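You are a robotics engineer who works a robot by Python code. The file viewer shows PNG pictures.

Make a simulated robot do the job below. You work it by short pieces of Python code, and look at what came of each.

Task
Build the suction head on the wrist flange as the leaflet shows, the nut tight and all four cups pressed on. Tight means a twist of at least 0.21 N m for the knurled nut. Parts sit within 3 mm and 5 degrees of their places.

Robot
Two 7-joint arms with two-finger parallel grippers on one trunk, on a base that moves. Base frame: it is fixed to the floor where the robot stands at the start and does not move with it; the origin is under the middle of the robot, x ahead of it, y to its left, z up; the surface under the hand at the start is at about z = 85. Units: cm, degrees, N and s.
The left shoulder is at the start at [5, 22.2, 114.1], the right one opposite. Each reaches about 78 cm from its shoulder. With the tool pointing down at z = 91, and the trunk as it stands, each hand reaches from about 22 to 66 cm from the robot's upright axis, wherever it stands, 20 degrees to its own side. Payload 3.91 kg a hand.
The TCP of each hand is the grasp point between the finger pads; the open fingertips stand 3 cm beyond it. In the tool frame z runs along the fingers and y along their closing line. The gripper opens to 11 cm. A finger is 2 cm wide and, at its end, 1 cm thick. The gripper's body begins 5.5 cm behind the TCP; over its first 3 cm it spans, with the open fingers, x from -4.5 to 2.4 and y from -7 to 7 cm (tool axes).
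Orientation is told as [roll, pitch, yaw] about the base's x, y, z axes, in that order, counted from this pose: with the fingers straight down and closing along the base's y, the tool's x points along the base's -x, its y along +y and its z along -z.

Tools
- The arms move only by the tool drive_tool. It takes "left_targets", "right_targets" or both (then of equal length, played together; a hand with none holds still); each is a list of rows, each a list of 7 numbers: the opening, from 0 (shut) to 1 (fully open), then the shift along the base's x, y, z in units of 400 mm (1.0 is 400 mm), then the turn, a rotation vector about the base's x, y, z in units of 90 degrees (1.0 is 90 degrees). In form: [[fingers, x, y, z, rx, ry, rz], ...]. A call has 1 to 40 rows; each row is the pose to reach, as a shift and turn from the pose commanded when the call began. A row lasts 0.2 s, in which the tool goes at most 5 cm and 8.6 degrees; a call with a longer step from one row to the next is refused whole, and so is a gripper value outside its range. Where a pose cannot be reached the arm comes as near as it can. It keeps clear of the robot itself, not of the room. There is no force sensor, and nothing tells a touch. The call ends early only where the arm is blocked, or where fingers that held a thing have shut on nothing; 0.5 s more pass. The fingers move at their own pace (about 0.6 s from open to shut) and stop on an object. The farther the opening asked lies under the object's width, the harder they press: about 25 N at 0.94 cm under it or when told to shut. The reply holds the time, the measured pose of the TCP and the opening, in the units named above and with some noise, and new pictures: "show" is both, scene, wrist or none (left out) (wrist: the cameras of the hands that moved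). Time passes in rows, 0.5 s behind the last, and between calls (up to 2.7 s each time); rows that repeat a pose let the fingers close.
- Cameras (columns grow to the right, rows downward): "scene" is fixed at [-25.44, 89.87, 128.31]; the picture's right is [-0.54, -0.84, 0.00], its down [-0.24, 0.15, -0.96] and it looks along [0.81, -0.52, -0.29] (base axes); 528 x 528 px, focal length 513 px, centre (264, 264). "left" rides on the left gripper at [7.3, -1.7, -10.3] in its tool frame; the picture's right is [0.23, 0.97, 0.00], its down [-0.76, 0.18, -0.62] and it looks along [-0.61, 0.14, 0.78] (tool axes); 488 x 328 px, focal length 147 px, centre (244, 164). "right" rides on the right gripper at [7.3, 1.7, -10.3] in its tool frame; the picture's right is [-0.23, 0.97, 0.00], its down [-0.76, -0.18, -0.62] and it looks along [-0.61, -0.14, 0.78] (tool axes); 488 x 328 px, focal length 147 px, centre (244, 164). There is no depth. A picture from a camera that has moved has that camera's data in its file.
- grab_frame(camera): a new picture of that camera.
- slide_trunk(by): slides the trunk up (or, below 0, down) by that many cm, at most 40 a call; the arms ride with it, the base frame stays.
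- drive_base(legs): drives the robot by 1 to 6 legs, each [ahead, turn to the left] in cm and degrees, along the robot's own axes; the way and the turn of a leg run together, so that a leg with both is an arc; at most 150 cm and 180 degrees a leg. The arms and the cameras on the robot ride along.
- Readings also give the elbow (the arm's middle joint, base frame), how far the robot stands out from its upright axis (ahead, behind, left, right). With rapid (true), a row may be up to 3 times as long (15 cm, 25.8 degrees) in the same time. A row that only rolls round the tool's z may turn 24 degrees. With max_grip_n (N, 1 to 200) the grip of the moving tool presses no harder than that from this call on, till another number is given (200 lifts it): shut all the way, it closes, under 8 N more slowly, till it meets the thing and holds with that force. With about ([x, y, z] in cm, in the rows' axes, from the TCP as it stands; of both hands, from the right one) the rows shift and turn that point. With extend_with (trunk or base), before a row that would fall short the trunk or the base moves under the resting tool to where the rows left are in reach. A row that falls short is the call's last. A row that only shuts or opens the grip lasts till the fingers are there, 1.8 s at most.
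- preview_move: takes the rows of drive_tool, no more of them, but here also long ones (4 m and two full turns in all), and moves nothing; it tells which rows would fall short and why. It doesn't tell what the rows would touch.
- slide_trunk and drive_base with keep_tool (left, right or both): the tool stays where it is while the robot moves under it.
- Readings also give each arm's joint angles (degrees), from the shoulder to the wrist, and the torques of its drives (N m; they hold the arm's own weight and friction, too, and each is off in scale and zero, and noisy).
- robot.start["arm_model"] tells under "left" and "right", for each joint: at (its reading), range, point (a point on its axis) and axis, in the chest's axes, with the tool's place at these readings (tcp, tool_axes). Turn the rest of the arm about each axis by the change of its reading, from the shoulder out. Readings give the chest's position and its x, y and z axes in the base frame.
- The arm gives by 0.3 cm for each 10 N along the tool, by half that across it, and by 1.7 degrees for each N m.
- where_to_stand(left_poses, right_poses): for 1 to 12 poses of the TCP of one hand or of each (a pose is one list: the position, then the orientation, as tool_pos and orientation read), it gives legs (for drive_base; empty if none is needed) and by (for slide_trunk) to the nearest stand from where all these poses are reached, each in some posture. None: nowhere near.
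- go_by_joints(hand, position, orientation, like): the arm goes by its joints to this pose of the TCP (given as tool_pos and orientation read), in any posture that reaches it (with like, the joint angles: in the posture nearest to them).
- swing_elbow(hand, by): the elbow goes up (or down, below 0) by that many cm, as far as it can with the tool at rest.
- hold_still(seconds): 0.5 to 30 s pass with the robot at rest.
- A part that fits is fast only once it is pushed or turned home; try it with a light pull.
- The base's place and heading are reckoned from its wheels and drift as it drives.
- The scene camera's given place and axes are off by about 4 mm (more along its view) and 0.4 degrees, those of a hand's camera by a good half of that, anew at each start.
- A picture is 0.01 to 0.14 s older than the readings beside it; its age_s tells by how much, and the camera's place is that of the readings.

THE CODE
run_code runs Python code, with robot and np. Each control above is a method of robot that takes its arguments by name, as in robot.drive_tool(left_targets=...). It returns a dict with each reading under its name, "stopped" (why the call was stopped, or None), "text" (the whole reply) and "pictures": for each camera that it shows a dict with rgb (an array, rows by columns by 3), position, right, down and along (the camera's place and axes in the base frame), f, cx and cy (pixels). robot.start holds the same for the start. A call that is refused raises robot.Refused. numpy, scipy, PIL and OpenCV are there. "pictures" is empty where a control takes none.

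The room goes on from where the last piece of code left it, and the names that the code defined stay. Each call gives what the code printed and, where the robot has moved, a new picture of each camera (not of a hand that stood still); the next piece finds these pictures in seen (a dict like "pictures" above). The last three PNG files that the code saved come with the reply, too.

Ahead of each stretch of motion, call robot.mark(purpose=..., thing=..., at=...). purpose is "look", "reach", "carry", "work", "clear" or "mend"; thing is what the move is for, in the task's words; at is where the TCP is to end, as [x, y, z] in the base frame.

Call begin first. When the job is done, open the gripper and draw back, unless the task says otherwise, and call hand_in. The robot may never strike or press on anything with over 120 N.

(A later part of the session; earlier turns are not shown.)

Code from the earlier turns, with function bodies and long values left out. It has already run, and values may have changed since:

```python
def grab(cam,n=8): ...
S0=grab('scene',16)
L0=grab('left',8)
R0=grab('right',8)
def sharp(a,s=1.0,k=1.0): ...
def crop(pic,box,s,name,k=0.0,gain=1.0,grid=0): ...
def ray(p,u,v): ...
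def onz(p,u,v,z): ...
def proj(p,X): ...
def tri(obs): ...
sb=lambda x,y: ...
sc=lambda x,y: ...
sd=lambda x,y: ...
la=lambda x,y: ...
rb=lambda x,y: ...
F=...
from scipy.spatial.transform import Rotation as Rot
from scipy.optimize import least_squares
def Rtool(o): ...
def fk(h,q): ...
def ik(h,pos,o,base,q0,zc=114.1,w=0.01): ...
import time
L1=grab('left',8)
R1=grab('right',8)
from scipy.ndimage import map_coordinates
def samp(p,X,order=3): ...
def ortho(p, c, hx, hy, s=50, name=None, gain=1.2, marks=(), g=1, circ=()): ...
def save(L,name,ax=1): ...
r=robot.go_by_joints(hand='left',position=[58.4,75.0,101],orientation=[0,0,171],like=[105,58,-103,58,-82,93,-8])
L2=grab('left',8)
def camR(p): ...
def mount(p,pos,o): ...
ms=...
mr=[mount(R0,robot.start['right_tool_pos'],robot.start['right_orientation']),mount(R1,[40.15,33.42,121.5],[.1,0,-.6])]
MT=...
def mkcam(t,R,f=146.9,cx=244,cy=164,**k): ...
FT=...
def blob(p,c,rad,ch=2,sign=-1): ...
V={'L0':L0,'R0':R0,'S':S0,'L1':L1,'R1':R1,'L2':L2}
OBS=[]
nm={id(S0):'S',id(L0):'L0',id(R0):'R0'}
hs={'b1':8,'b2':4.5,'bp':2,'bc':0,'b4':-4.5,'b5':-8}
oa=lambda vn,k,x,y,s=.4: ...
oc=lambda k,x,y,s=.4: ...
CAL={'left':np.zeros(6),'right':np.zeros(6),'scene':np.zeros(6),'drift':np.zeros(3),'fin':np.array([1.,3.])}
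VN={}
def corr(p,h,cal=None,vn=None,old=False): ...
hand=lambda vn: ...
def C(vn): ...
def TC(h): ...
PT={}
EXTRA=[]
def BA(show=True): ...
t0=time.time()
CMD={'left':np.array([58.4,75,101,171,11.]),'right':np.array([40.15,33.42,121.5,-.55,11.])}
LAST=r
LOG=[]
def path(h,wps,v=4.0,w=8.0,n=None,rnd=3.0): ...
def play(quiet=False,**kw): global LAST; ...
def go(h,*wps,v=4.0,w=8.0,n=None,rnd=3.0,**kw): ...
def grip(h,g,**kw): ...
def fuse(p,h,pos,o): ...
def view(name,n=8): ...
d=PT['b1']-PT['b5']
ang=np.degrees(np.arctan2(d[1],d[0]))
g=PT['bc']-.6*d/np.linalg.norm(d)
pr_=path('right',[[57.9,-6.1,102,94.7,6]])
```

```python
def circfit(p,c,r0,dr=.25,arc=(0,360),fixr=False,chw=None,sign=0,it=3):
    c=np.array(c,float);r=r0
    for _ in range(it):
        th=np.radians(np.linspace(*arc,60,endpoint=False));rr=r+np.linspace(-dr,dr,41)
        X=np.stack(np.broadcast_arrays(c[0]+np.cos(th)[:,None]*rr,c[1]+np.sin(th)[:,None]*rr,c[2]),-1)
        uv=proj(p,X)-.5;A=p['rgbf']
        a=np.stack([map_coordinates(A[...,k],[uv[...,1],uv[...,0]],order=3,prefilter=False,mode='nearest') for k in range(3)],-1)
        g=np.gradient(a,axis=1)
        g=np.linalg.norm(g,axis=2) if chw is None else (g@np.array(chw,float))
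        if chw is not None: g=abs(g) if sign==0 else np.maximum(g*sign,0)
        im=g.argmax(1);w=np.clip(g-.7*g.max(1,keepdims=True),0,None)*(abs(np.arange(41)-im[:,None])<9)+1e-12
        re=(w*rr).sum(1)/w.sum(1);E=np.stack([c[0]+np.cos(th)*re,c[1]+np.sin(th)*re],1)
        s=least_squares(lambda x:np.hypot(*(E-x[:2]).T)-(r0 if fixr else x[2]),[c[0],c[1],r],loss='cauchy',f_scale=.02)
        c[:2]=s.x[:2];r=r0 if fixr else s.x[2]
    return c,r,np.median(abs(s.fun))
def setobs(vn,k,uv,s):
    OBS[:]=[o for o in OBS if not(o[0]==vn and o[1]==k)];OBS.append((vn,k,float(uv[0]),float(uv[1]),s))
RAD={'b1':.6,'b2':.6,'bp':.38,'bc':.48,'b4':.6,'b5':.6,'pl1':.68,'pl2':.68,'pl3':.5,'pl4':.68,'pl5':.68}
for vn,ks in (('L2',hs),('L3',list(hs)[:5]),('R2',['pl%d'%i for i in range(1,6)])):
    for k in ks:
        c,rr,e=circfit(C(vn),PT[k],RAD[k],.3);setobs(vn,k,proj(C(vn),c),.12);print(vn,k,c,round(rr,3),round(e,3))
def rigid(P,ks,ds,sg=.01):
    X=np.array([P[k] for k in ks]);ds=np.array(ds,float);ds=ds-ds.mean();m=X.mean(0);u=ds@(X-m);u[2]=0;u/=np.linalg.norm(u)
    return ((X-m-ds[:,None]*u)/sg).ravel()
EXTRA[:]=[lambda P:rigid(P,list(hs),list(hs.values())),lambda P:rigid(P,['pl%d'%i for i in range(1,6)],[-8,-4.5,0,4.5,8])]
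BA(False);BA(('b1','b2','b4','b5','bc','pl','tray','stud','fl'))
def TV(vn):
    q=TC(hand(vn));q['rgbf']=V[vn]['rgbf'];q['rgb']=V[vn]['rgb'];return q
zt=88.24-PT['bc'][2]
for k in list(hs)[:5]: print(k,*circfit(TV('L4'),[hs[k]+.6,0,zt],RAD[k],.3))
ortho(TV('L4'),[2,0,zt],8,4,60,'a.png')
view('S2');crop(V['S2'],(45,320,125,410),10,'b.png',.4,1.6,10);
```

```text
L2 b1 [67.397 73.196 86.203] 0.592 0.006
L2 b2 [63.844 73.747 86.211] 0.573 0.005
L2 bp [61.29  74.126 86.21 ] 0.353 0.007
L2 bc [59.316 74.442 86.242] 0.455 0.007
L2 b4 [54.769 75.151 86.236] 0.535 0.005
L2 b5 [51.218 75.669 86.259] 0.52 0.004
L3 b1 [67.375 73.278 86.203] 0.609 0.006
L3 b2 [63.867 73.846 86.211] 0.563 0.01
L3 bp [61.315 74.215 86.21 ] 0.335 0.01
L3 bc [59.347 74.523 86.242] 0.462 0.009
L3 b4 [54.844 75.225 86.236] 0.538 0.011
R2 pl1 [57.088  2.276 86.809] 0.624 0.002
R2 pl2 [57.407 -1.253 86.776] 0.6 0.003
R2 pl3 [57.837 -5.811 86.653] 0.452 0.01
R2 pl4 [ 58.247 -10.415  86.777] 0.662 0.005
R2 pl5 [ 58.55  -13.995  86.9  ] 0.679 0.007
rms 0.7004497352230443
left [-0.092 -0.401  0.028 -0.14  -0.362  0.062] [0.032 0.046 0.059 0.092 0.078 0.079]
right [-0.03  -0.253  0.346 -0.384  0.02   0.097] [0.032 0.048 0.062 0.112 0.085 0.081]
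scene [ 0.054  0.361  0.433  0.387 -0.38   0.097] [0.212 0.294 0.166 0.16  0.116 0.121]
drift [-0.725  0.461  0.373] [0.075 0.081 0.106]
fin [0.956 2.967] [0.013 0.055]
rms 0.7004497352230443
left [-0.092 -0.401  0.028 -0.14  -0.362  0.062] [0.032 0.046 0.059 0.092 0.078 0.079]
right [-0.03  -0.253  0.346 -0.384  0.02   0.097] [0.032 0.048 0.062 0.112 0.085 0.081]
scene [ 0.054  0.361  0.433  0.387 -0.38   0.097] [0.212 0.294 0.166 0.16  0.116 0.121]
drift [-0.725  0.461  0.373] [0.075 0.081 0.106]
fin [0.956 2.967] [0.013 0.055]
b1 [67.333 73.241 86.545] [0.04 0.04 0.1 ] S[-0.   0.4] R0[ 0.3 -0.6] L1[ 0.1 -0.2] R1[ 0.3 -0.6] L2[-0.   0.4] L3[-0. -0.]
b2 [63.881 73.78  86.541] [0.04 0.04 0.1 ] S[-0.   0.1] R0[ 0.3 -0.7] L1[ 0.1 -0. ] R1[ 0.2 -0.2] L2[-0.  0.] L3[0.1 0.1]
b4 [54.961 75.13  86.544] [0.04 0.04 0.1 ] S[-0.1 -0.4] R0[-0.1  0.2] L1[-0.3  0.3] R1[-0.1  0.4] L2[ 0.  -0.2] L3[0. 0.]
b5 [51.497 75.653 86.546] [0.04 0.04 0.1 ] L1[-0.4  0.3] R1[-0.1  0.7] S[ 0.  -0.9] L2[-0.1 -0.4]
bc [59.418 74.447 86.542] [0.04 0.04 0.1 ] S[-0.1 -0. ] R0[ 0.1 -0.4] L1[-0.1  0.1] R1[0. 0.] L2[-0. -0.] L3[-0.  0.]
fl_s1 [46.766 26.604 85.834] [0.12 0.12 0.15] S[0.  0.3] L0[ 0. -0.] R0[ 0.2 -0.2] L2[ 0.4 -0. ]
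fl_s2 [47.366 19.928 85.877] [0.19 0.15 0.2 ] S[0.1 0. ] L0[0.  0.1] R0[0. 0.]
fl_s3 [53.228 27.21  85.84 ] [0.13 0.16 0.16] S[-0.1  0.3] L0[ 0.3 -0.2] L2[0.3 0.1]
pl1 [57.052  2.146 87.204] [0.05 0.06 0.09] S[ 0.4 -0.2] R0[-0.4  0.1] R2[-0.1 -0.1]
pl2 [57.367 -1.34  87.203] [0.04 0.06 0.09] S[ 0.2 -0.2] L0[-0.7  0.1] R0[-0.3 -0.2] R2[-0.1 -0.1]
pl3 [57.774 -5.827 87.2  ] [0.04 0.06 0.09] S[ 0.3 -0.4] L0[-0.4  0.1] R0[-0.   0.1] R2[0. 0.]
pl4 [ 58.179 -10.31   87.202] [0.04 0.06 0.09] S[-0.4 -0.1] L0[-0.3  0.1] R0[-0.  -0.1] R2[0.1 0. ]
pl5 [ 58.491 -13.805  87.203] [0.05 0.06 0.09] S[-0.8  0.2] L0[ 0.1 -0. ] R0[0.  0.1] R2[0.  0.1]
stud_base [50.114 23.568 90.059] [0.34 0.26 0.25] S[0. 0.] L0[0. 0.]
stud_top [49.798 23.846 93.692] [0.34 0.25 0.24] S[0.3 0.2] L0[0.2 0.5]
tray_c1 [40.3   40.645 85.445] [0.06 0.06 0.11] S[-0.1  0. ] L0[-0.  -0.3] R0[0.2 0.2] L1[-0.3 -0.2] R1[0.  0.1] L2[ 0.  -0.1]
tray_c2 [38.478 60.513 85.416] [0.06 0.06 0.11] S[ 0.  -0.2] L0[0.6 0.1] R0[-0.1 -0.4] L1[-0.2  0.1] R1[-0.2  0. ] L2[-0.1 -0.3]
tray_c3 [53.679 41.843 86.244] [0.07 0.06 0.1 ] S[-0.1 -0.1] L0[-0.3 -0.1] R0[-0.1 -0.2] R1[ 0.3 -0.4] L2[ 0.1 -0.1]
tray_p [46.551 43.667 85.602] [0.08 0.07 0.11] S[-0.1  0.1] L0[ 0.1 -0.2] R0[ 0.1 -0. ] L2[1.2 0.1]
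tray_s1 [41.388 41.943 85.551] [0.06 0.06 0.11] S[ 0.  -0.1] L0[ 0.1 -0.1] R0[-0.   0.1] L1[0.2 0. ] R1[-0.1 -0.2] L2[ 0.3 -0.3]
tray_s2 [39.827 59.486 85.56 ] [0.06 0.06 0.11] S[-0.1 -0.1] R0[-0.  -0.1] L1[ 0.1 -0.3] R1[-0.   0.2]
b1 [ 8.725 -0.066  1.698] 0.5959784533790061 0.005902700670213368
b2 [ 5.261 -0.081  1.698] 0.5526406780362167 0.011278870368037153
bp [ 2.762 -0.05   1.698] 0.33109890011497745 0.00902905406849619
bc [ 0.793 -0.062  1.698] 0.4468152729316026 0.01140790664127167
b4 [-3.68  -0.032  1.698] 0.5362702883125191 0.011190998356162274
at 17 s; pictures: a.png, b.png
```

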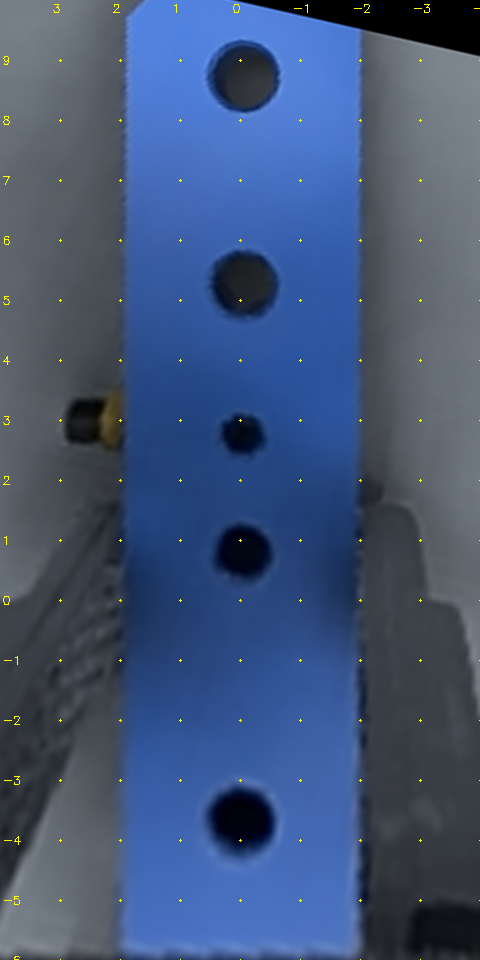

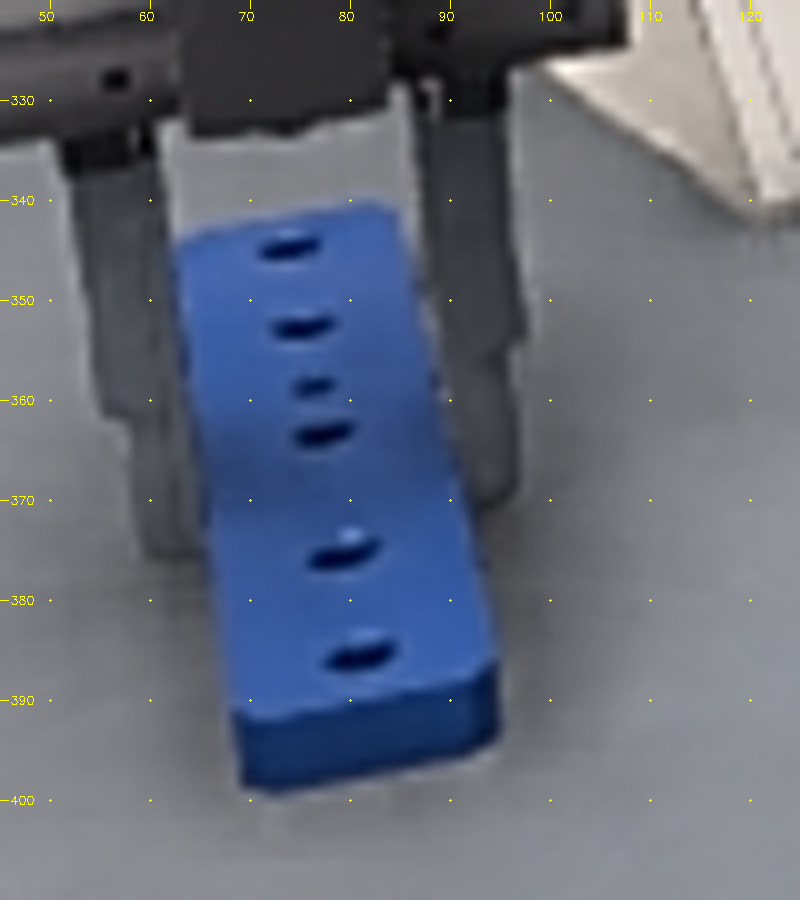

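```python
from scipy.optimize._numdiff import approx_derivative
def BA(show=True,sp=.03,so=.07):
    cnt={}
    for o in OBS: cnt[o[1]]=cnt.get(o[1],0)+1
    names=sorted(k for k in cnt if cnt[k]>1);ix={k:i for i,k in enumerate(names)}
    vs=sorted({o[0] for o in OBS});hv=[v for v in vs if v[0]!='S']
    P0=[PT[k] if k in PT else tri([(C(o[0]),o[2],o[3]) for o in OBS if o[1]==k])[0] for k in names]
    ob={v:np.array([(ix[o[1]],o[2],o[3],o[4]) for o in OBS if o[0]==v and o[1] in ix]) for v in vs}
    x0=np.r_[CAL['left'],CAL['right'],CAL['scene'],CAL['drift'],CAL['fin'],np.concatenate([VN.get(v,np.zeros(6)) for v in hv]),np.ravel(P0)]
    def un(x):
        return dict(left=x[:6],right=x[6:12],scene=x[12:18],drift=x[18:21],fin=x[21:23]),{v:x[23+6*i:29+6*i] for i,v in enumerate(hv)},x[23+6*len(hv):].reshape(-1,3)
    cache={}
    rob=lambda e:e/(1+(e/2)**2)**.25
    def f(x):
        cal,vn,P=un(x);res=[];Pd={k:P[i] for k,i in ix.items()}
        for v in vs:
            if not len(ob[v]):continue
            key=(v,cal[hand(v)].tobytes(),cal['drift'].tobytes(),vn[v].tobytes() if v in vn else 0)
            if key not in cache: cache[key]=corr(V[v],hand(v),cal,vn.get(v),v in('L0','R0'))
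            o=ob[v];res.append(rob((proj(cache[key],P[o[:,0].astype(int)])-o[:,1:3])/o[:,3:4]).ravel());Pd['_'+v]=cache[key]
        for h in FT:
            key=(h,cal[h].tobytes())
            if key not in cache: cache[key]=corr(mkcam(*MT[h]),h,cal)
            Pd['_'+h]=cache[key]
            res.append(rob((proj(cache[key],[[a*cal['fin'][0],b,cal['fin'][1]] for (a,b),_ in FT[h]])-[uv for _,uv in FT[h]])/.4).ravel())
            res.append(cal[h]/[.25,.25,.3,.25,.25,.25])
        res+=[cal['scene']/[.4,.4,.7,.4,.4,.4],cal['drift']/2,(cal['fin']-[1,3])/[.05,.15]]
        for v in hv: res.append(vn[v]/[sp,sp,sp,so,so,so])
        for e in EXTRA: res.append(np.atleast_1d(e(Pd)))
        return np.concatenate(res)
    s=least_squares(f,x0,max_nfev=40)
    cal,vn,P=un(s.x);CAL.update(cal);VN.update(vn);PT.update({k:P[i] for k,i in ix.items()})
    sdv=np.sqrt(np.diag(np.linalg.pinv(s.jac.T@s.jac)));a,b,c=un(sdv)
    print('rms',np.sqrt(np.mean(s.fun**2)),s.nfev)
    for k in cal: print(k,cal[k],a[k].round(2))
    if show:
        for k in names:
            if show is True or k.startswith(show): print(k,PT[k],c[ix[k]].round(2),' '.join('%s%s'%(o[0],(proj(C(o[0]),PT[k])-o[2:4]).round(1)) for o in OBS if o[1]==k))
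PL=['pl%d'%i for i in range(1,6)]
def dims(P): return np.linalg.norm(P['b1']-P['b5'])/2,np.linalg.norm(P['b2']-P['b4'])/2,np.linalg.norm(P['bp']-P['bc'])
def ex1(P):
    a,b,c=dims(P);return np.r_[rigid(P,list(hs),[a,b,c,0,-b,-a]),rigid(P,PL,[-a,-b,0,b,a])]
inh={k:proj(TV('L4'),circfit(TV('L4'),[hs[k]+.75,0,zt],RAD[k],.3)[0]) for k in list(hs)[:5]}
def ex2(P): return [onz(P['_left'],*uv,88.24-P['bc'][2])[1]/.04 for uv in inh.values()]
EXTRA[:]=[ex1,ex2]
BA(('b1','b2','b4','b5','bc','pl','tray_c','stud','fl'));print(dims(PT))
zt=88.24-PT['bc'][2]
for k in inh: print(k,onz(TC('left'),*inh[k],zt))
for uv in [(97,490),(121,340),(278,292)]: print(onz(C('S'),*uv,85))
print('bar corner top/bottom',onz(C('S'),67.8,392,PT['bc'][2]));X=onz(C('S'),67.8,392,PT['bc'][2])
for z in (84.6,84.8,85,85.2): print(z,proj(C('S'),[X[0],X[1],z]))
Rt=Rtool([0,0,171.2])
for y in(-3,-2,2,3):
    print(y,[proj(C('S'),np.array([58.73,74.55,88.24])+Rt@[x,y,3]) for x in(-1,1)])
print(tri([(C('S'),97,490),(C('L0'),374,130),(C('L1'),316.2,86.6)]))
```

```text
rms 0.41451829841438703 8
left [-0.077 -0.262 -0.03   0.19  -0.426  0.088] [0.02 0.08 0.1  0.08 0.06 0.07]
right [ 0.029 -0.1    0.224 -0.029 -0.203 -0.001] [0.03 0.08 0.1  0.1  0.08 0.08]
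scene [ 0.259  0.011  0.457  0.07  -0.416 -0.005] [0.2  0.26 0.15 0.14 0.11 0.11]
drift [-0.678  0.563  0.483] [0.07 0.07 0.1 ]
fin [0.957 2.873] [0.02 0.12]
b1 [67.4   73.235 86.272] [0.03 0.03 0.13] S[ 0.1 -0. ] R0[-0.1  0.1] L1[-0.1  0.1] R1[ 0.1 -0.1] L2[0.  0.1] L3[-0.  -0.1]
b2 [63.858 73.792 86.269] [0.03 0.03 0.13] S[ 0. -0.] R0[ 0.1 -0.2] L1[0.1 0.1] R1[ 0.1 -0. ] L2[-0.  -0.1] L3[0.1 0.1]
b4 [54.754 75.187 86.271] [0.04 0.03 0.13] S[-0.2  0.2] R0[0.1 0. ] L1[-0.2 -0. ] R1[-0.1  0. ] L2[ 0. -0.] L3[0. 0.]
b5 [51.204 75.727 86.274] [0.04 0.03 0.13] L1[-0.1 -0.2] R1[-0. -0.] S[-0.1  0.2] L2[-0.1 -0.1]
bc [59.303 74.483 86.273] [0.03 0.03 0.13] S[-0.1  0.2] R0[ 0.1 -0.2] L1[-0.1 -0. ] R1[-0.  0.] L2[-0.  0.] L3[-0. -0.]
fl_s1 [46.642 26.623 85.72 ] [0.12 0.12 0.17] S[0.1 0.1] L0[0. 0.] R0[ 0.2 -0.2] L2[ 0.2 -0.1]
fl_s2 [47.28  19.949 85.697] [0.18 0.15 0.22] S[0.1 0. ] L0[0.1 0.1] R0[0. 0.]
fl_s3 [53.13  27.204 85.726] [0.13 0.15 0.18] S[ 0.1 -0.2] L0[ 0.2 -0.1] L2[-0.  -0.1]
pl1 [57.092  2.306 86.854] [0.05 0.04 0.14] S[-0.1  0.1] R0[ 0.1 -0.1] R2[0.  0.1]
pl2 [57.415 -1.265 86.855] [0.04 0.04 0.14] S[-0.1  0. ] L0[-0.1  0.1] R0[ 0.1 -0.3] R2[-0. -0.]
pl3 [57.832 -5.853 86.853] [0.04 0.04 0.14] S[ 0.3 -0.3] L0[-0.  0.] R0[0.2 0. ] R2[0. 0.]
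pl4 [ 58.247 -10.435  86.854] [0.05 0.04 0.14] S[-0.1 -0. ] L0[-0.1  0. ] R0[ 0.  -0.1] R2[ 0.  -0.1]
pl5 [ 58.567 -14.014  86.855] [0.05 0.05 0.14] S[-0.3  0.2] L0[ 0.  -0.2] R0[-0.1  0. ] R2[-0.  0.]
stud_base [50.059 23.58  89.86 ] [0.34 0.26 0.27] S[-0. -0.] L0[-0. -0.]
stud_top [49.755 23.862 93.502] [0.33 0.25 0.26] S[0.2 0.2] L0[0.2 0.5]
tray_c1 [40.124 40.641 85.354] [0.06 0.05 0.13] S[ 0. -0.] L0[-0.1 -0.4] R0[0.1 0.1] L1[-0.  -0.1] R1[0.2 0.2] L2[-0.  0.]
tray_c2 [38.281 60.512 85.335] [0.06 0.05 0.13] S[-0.1 -0.1] L0[0.6 0.1] R0[-0.1 -0.4] L1[-0.1  0.1] R1[-0.3  0.1] L2[ 0.  -0.2]
tray_c3 [53.553 41.815 86.14 ] [0.07 0.06 0.14] S[ 0.1 -0.6] L0[-0.5  0. ] R0[-0.2 -0. ] R1[ 0.4 -0.2] L2[-0.3 -0.2]
(np.float64(8.19374044436671), np.float64(4.605204371944971), np.float64(2.0163356688066574))
b1 [8.764 0.006 1.967]
b2 [ 5.184 -0.017  1.967]
bp [2.609 0.01  1.967]
bc [ 0.584 -0.006  1.967]
b4 [-4.003  0.016  1.967]
[27.45  79.402 85.   ]
[67.364 64.356 85.   ]
[74.284 22.739 85.   ]
bar corner top/bottom [50.202 77.859 86.273]
84.6 [ 68.984 401.468]
84.8 [ 68.843 400.342]
85 [ 68.702 399.215]
85.2 [ 68.561 398.086]
-3 [array([ 59.392, 376.126]), array([ 58.92 , 370.868])]
-2 [array([ 65.68 , 374.976]), array([ 65.086, 369.763])]
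2 [array([ 90.301, 370.473]), array([ 89.237, 365.434])]
3 [array([ 96.326, 369.371]), array([ 95.15 , 364.375])]
(array([27.966, 79.254, 84.393]), [array([0.6, 1.2]), array([0.1, 0.8]), array([-0. , -0.6])])
at 17 s; pictures: none, as the robot has not moved
```

```python
robot.mark(purpose="carry",thing="blue bar onto the wrist flange",at=[50,24.3,93.3])
go('left',[58.72,74.52,96.5],[55,66,98.5,155],[45.8,27,98,95.2],v=4.5,rnd=4)
view('L5');view('S3')
crop(V['L5'],(100,0,400,200),4.5,'a.png',.3,1.1,20)
save([ortho(C('L5'),[50,23.7,z],5,5,70) for z in (89.9,93.5)],'b.png')
for k in inh: print(k,*circfit(TV('L5'),onz(TC('left'),*inh[k],zt),RAD[k],.3))
```

```text
left cmd [45.8 27.  98.  95.2  0. ] err [ 8.9  37.01  0.41] o [-0.2, 0.1, 151.9] gap 0.03 tq [9.27, -1.19, 6.32, 0.03, 0.12, -0.08, 0.0] q [102.7, 61.3, -101.4, 86.6, -84.1, 90.1, -2.8] zc 114.0
time_s: 18.3
left_tool_pos: [54.7, 64.01, 98.41]
left_orientation: [-0.2, 0.1, 151.9]
left_finger_gap: 0.03
left_joint angles: [102.7, 61.3, -101.4, 86.6, -84.1, 90.1, -2.8]
left_joint torques: [9.27, -1.19, 6.32, 0.03, 0.12, -0.08, 0.0]
left_elbow: [27.64, 74.58, 116.99]
right_tool_pos: [57.95, -6.18, 102.11]
right_orientation: [-0.1, 0.0, 94.7]
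right_finger_gap: 6.18
right_joint angles: [97.7, 50.7, -88.5, 77.2, 93.0, -98.2, -68.3]
right_joint torques: [13.13, -0.19, 6.23, -0.03, 0.05, 0.09, 0.06]
right_elbow: [31.68, -16.89, 116.85]
left joints allow a turn about the tool's z of: [170.0, -170.0]
trunk travel left (down, up): [-38.2, 10.0]
robot x, y, heading: [6.57, 27.08, -0.7]
stands out: [57.5, 29.3, 53.6, 49.9]
chest position: [6.7, 27.27, 114.0]
chest axes: [[1.0, -0.0085, 0.0], [0.0085, 1.0, -0.0003], [0.0, 0.0003, 1.0]]
stopped in row 6 (left hand): the held thing left the tool; the commanded pose is now the measured one
Traceback (most recent call last):
  File "code18", line 3, in <module>
    go('left',[58.72,74.52,96.5],[55,66,98.5,155],[45.8,27,98,95.2],v=4.5,rnd=4)
    ~~^^^^^^^^^^^^^^^^^^^^^^^^^^^^^^^^^^^^^^^^^^^^^^^^^^^^^^^^^^^^^^^^^^^^^^^^^^
  File "code15", line 29, in go
    def go(h,*wps,v=4.0,w=8.0,n=None,rnd=3.0,**kw): return play(**{h:path(h,wps,v,w,n,rnd)},**kw)
                                                           ~~~~^^^^^^^^^^^^^^^^^^^^^^^^^^^^^^^^^^
  File "code15", line 27, in play
    if r['stopped']: print(r['text']);raise RuntimeError('stopped: %s'%r['stopped'])
                                      ^^^^^^^^^^^^^^^^^^^^^^^^^^^^^^^^^^^^^^^^^^^^^^
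RuntimeError: stopped: stopped in row 6 (left hand): the held thing left the tool; the commanded pose is now the measured one
at 18 s; pictures: scene, left
```

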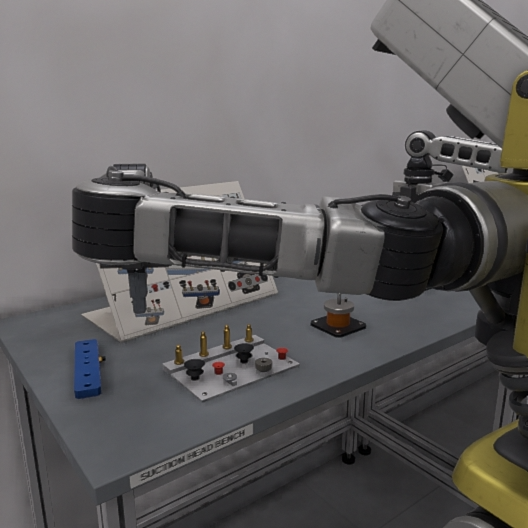

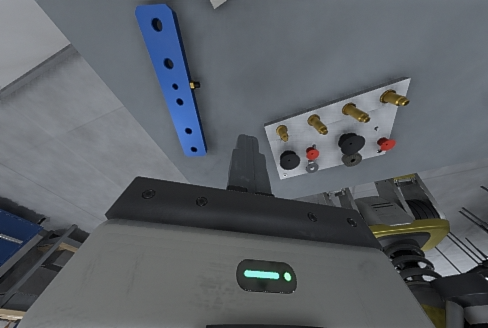

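```python
def resync(h):
    CMD[h][:3]=LAST[h+'_tool_pos'];y=LAST[h+'_orientation'][2];CMD[h][3]=y
resync('left');TILT={'left':np.array([-.2,.1]),'right':np.zeros(2)}
view('L5');view('S3')
crop(V['L5'],(110,0,430,200),4.5,'a.png',.3,1.2,20)
ortho(C('L5'),[59,73,86.27],11,5,45,'b.png')
crop(V['S3'],(45,260,175,410),7,'c.png',.4,1.6,10);
```

```text
cam-tcp [ 0.15 -0.07 -0.09] [0.04 0.01 0.13]
at 18 s; pictures: a.png, b.png, c.png
```

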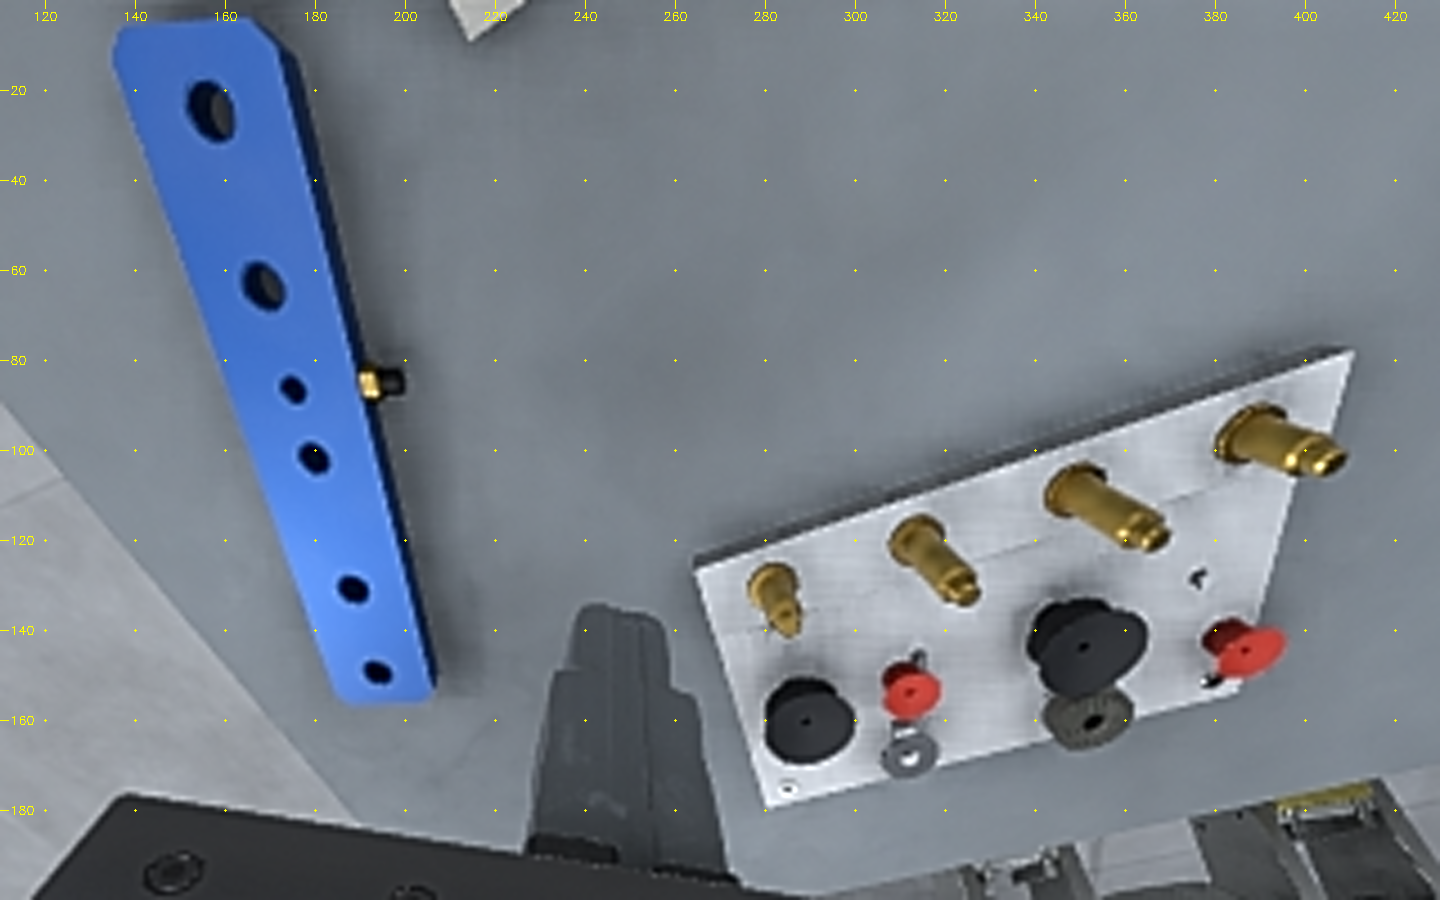

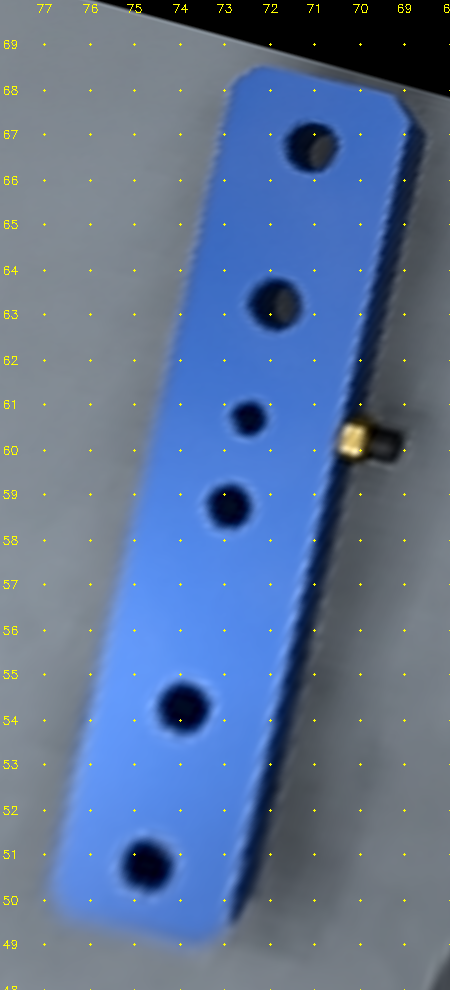

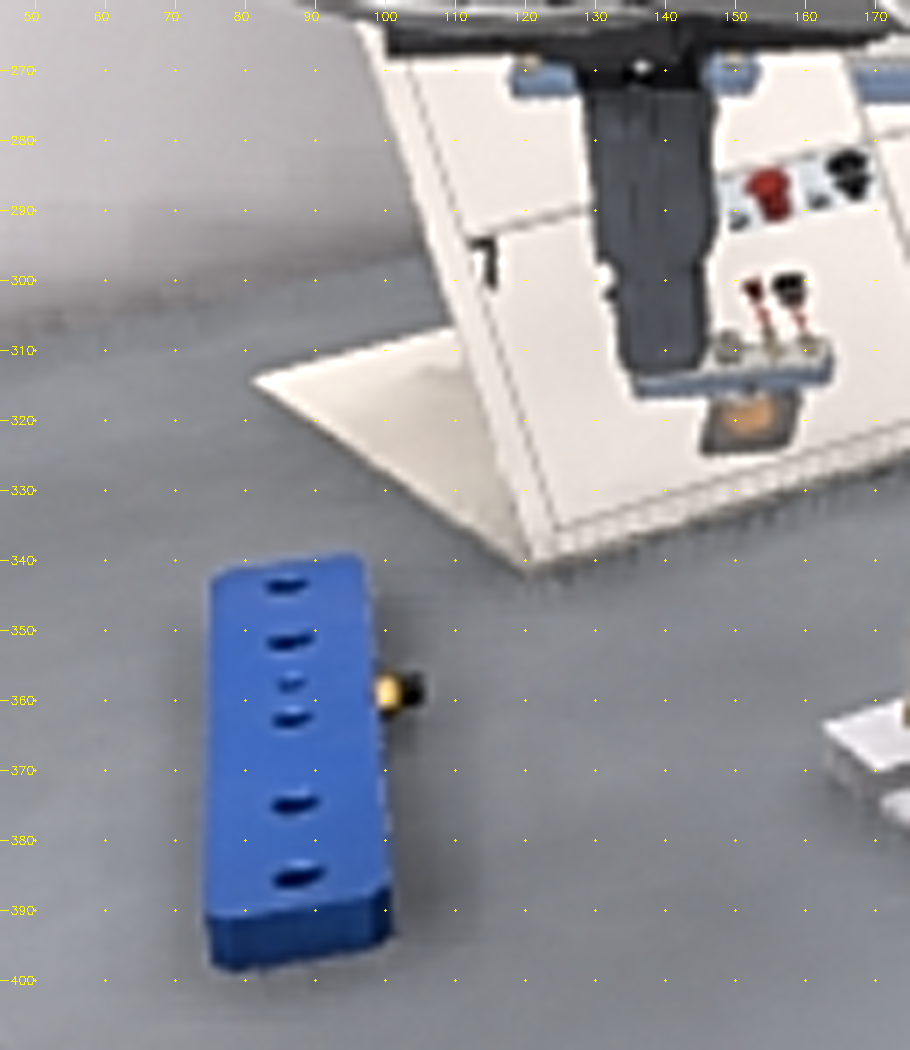

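```python
hs={'b1':8.2,'b2':4.6,'bp':2,'bc':0,'b4':-4.6,'b5':-8.2}
def barpose(p,c,ang,z,ks=None,hs=hs,pr=True,dr=.25):
    u=np.array([np.cos(np.radians(ang)),np.sin(np.radians(ang))]);X=[];D=[]
    for k in ks or hs:
        q,rr,e=circfit(p,[*(np.array(c[:2])+u*hs[k]),z],RAD[k]-.04,dr);X.append(q[:2]);D.append(hs[k])
        if pr:print(' ',k,q,round(rr,3),round(e,3))
    X=np.array(X);D=np.array(D);A=np.linalg.lstsq(np.c_[np.ones(len(D)),D],X,rcond=None)[0]
    a=np.degrees(np.arctan2(A[1,1],A[1,0]));print('centre',A[0],'ang',round(a,2),'scale',np.linalg.norm(A[1]).round(4));return A[0],a
c,ang=barpose(C('L5'),[58.75,72.9],-12.9,86.27)
def play(quiet=False,tilt=None,**kw):
    global LAST
    a={};T={h:np.array(kw.pop(h),float) for h in ('left','right') if h in kw};N=max(len(t) for t in T.values())
    for h,t in T.items():
        n0=len(t);t=np.r_[t,np.repeat(t[-1:],N-len(t),0)];c=CMD[h];rows=[]
        for i,q in enumerate(t):
            dy=q[3]-c[3];rv=np.array([0,0,dy])
            if tilt and h in tilt:
                assert abs(dy)<175
                rv=(Rot.from_euler('z',dy,degrees=True)*Rot.from_rotvec(np.r_[tilt[h],0]*min(1,(i+1)/max(1,n0*.6)),degrees=True)).as_rotvec(degrees=True)
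            rows.append([float(np.clip(q[4]/11,0,1)),*map(float,(q[:3]-c[:3])/40),*map(float,rv/90)])
        a[h+'_targets']=rows
    r=robot.drive_tool(**a,**kw);LAST=r
    for h,t in T.items():
        CMD[h]=t[-1].copy();LOG.append((h,CMD[h].copy(),{k:v for k,v in r.items() if k!='pictures'}))
        if not quiet or r['stopped']: print(h,'cmd',CMD[h].round(2),'err',(np.array(r[h+'_tool_pos'])-CMD[h][:3]).round(2),'o',r[h+'_orientation'],'gap',r[h+'_finger_gap'],'tq',r[h+'_joint torques'],'q7',r[h+'_joint angles'][6],'zc',r['chest position'][2])
    if r['stopped']: print(r['text']);raise RuntimeError('stopped: %s'%r['stopped'])
    return r
u=np.array([np.cos(np.radians(ang)),np.sin(np.radians(ang))]);g=c-.15*u
robot.mark(purpose="mend",thing="blue bar, gripped anew after it slipped",at=[float(g[0]),float(g[1]),87.85])
go('left',[g[0],g[1],95,ang+180,5.8],[g[0],g[1],87.85,ang+180,5.8],v=3.5,tilt={'left':[.15,-.05]})
view('L6');view('S4')
barpose(C('L6'),c,ang,86.27,list(hs)[:5])
ortho(C('L6'),[59,73,86.27],11,5,45,'a.png')
crop(V['S4'],(45,320,135,410),10,'b.png',.4,1.6,10);
```

```text
b1 [66.718 71.064 86.27 ] 0.56 0.012
  b2 [63.226 71.855 86.27 ] 0.565 0.008
  bp [60.691 72.462 86.27 ] 0.359 0.006
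  bc [58.741 72.901 86.27 ] 0.463 0.006
  b4 [54.262 73.916 86.27 ] 0.538 0.004
  b5 [50.754 74.725 86.27 ] 0.531 0.011
centre [58.741 72.895] ang -12.91 scale 0.9989
left cmd [ 58.59  72.93  87.85 167.09   5.8 ] err [ 0.09 -0.08  0.31] o [-0.4, 0.2, 167.1] gap 5.81 tq [8.88, 0.15, 4.06, -0.46, 0.03, -0.04, -0.08] q7 -8.8 zc 114.14
cam-tcp [-0.04  0.04 -0.22] [ 0.11  0.02 -0.03]
  b1 [66.761 71.008 86.27 ] 0.623 0.006
  b2 [63.246 71.84  86.27 ] 0.572 0.019
  bp [60.697 72.386 86.27 ] 0.344 0.013
  bc [58.722 72.875 86.27 ] 0.442 0.013
  b4 [54.161 73.902 86.27 ] 0.562 0.009
centre [58.709 72.863] ang -12.92 scale 1.01
at 20 s; pictures: scene, left, a.png, b.png
```

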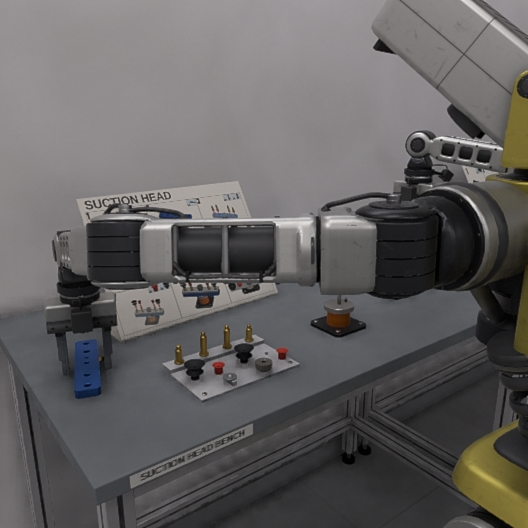

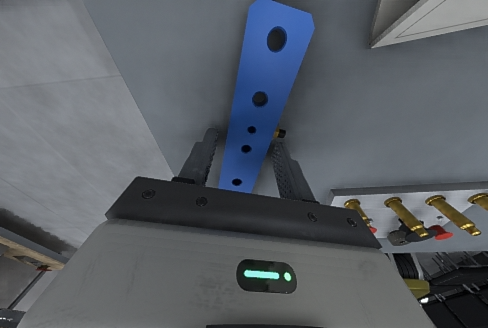

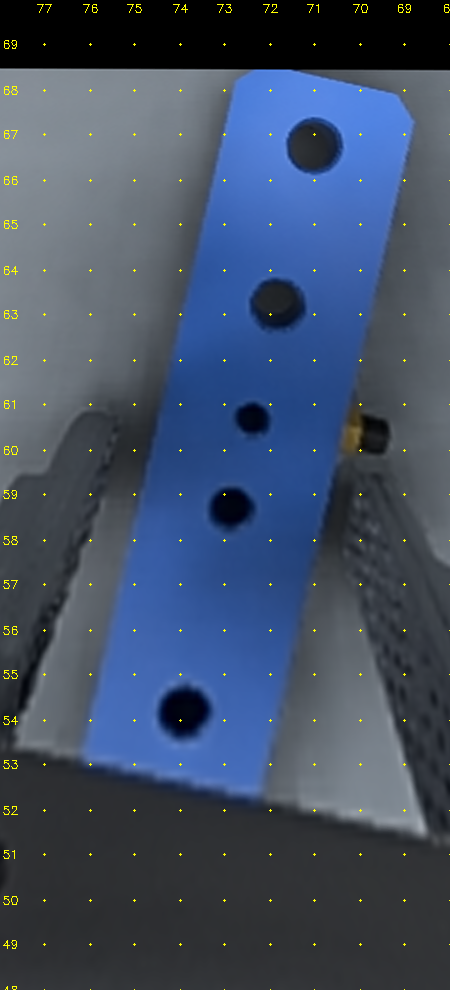

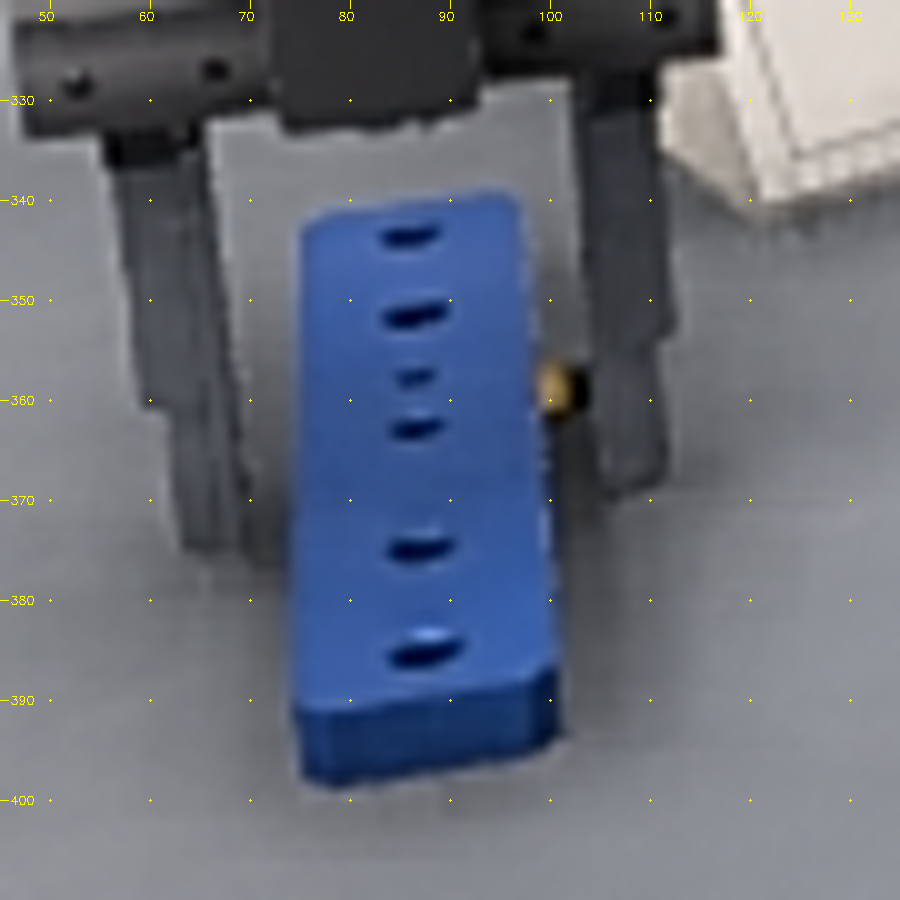

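```python
q=CMD['left'].copy();q[2]=88.05;q2=q.copy();q2[4]=0
play(left=[q,q2,q2,q2])
view('L7')
k5=list(hs)[:5]
barpose(TV('L7'),[.1,0],0,1.8,k5,pr=False)
robot.mark(purpose="carry",thing="blue bar onto the wrist flange",at=[50,24,93.2])
go('left',[None,None,91],v=1.2)
view('L8')
barpose(TV('L8'),[.1,0],0,1.8,k5)
save([ortho(TV(n),[2,0,1.8],8,4,60) for n in('L7','L8')],'a.png')
view('S5');crop(V['S5'],(45,305,135,395),10,'b.png',.4,1.6,10);
```

```text
left cmd [ 58.59  72.93  88.05 167.09   0.  ] err [ 0.1  -0.09  0.1 ] o [-0.2, 0.1, 167.0] gap 3.97 tq [10.89, 0.72, 5.15, -0.46, 0.1, 0.14, -0.09] q7 -9.0 zc 114.13
cam-tcp [ 0.04  0.04 -0.11] [0.03 0.   0.19]
centre [0.037 0.024] ang -0.05 scale 1.0067
left cmd [ 58.59  72.93  91.   167.09   0.  ] err [ 0.03 -0.04  0.03] o [-0.1, 0.1, 167.0] gap 3.97 tq [12.08, 0.58, 5.82, -0.32, 0.04, 0.07, -0.02] q7 -8.5 zc 114.04
cam-tcp [ 0.14 -0.04 -0.  ] [-0.03  0.04  0.09]
  b1 [8.268 0.036 1.8  ] 0.623 0.004
  b2 [ 4.686 -0.     1.8  ] 0.573 0.011
  bp [2.079 0.023 1.8  ] 0.345 0.015
  bc [ 0.026 -0.002  1.8  ] 0.454 0.014
  b4 [-4.611  0.032  1.8  ] 0.561 0.012
centre [0.035 0.017] ang 0.01 scale 1.0071
at 22 s; pictures: scene, left, a.png, b.png
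```

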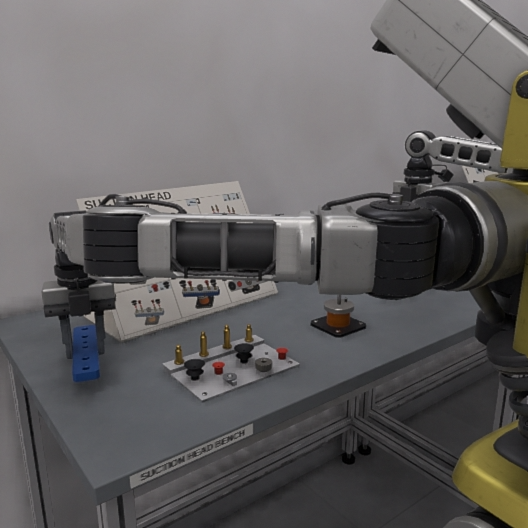

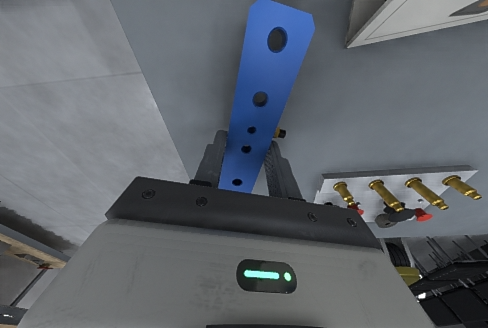

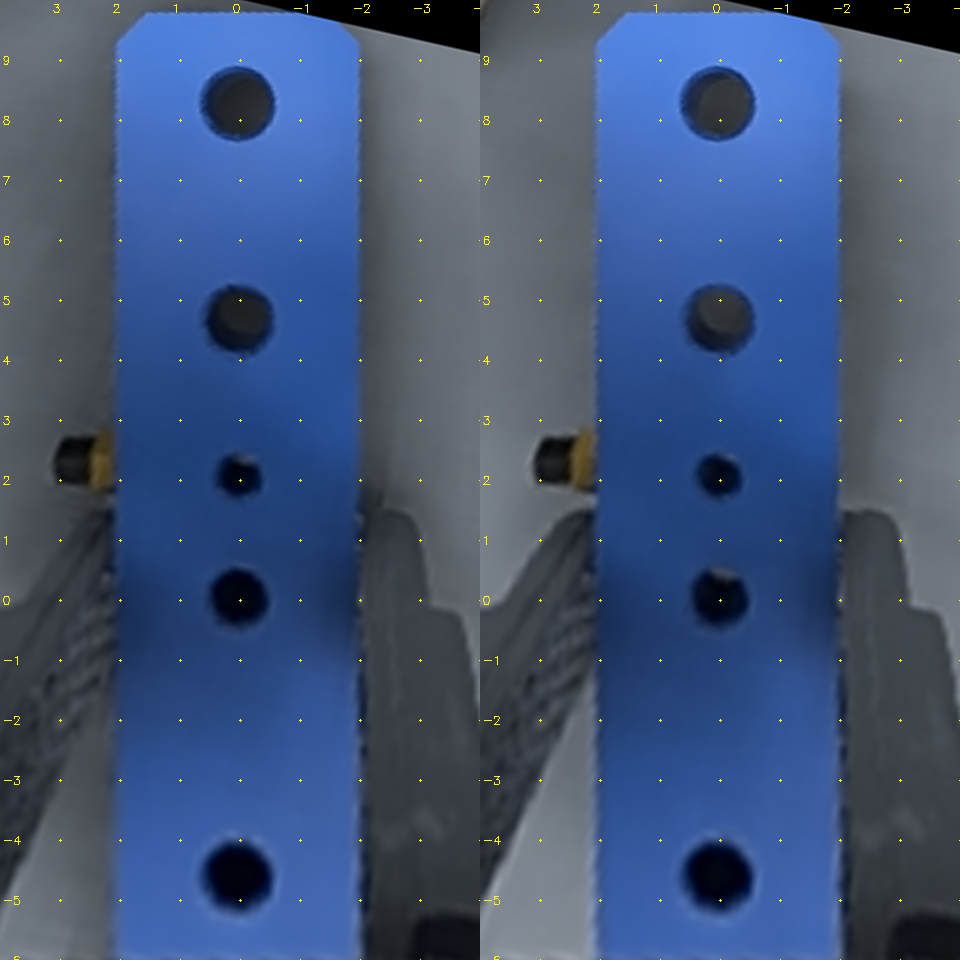

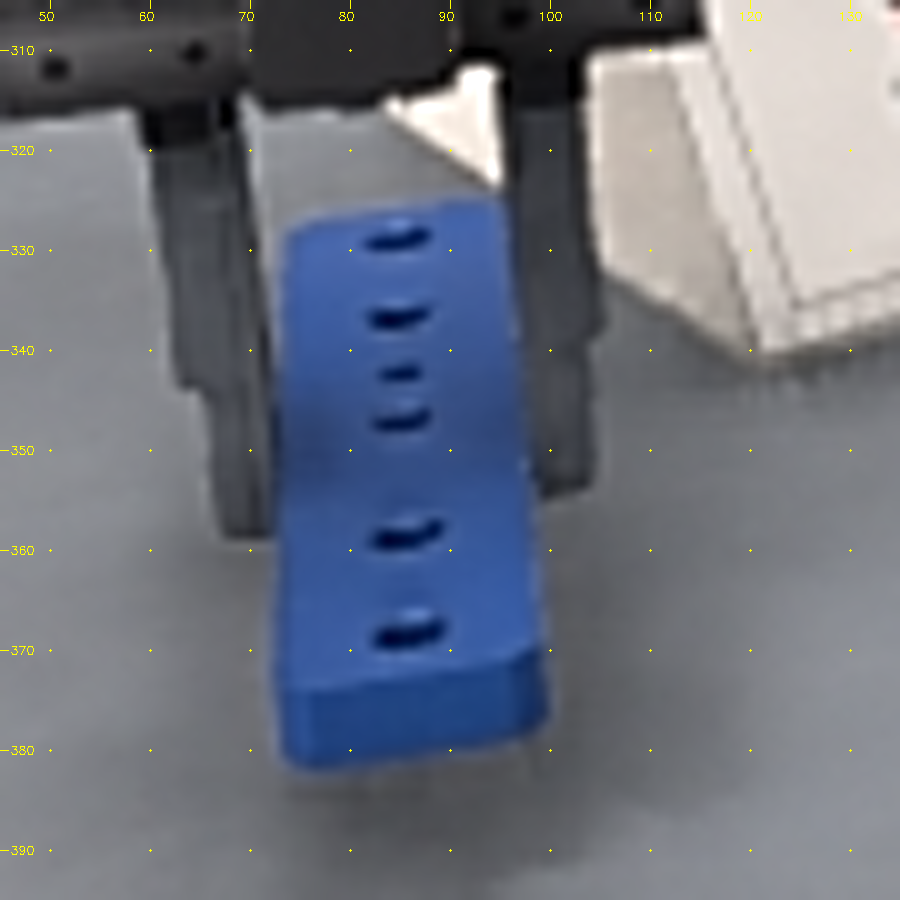

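```python
go('left',[58.7,71,95,160],[59,50,96.5,112],[57,28,97.6,95.2],v=2.8,w=5,rnd=5)
view('L9');view('S6')
barpose(TV('L9'),[.1,0],0,1.715,k5,pr=False)
crop(V['L9'],(150,0,450,200),4.5,'a.png',.3,1.1,20)
save([ortho(C('L9'),[50,23.7,z],5,5,70) for z in (89.9,93.5)],'b.png')
```

```text
left cmd [57.  28.  97.6 95.2  0. ] err [ 0.01  0.12 -0.08] o [-0.3, 0.0, 95.3] gap 3.97 tq [14.48, 1.17, 6.46, -0.05, 0.02, -0.09, 0.03] q7 -23.4 zc 114.0
cam-tcp [-0.   -0.09 -0.02] [-0.03 -0.02  0.03]
centre [0.077 0.031] ang -0.07 scale 1.0015
at 27 s; pictures: scene, left, a.png, b.png
```

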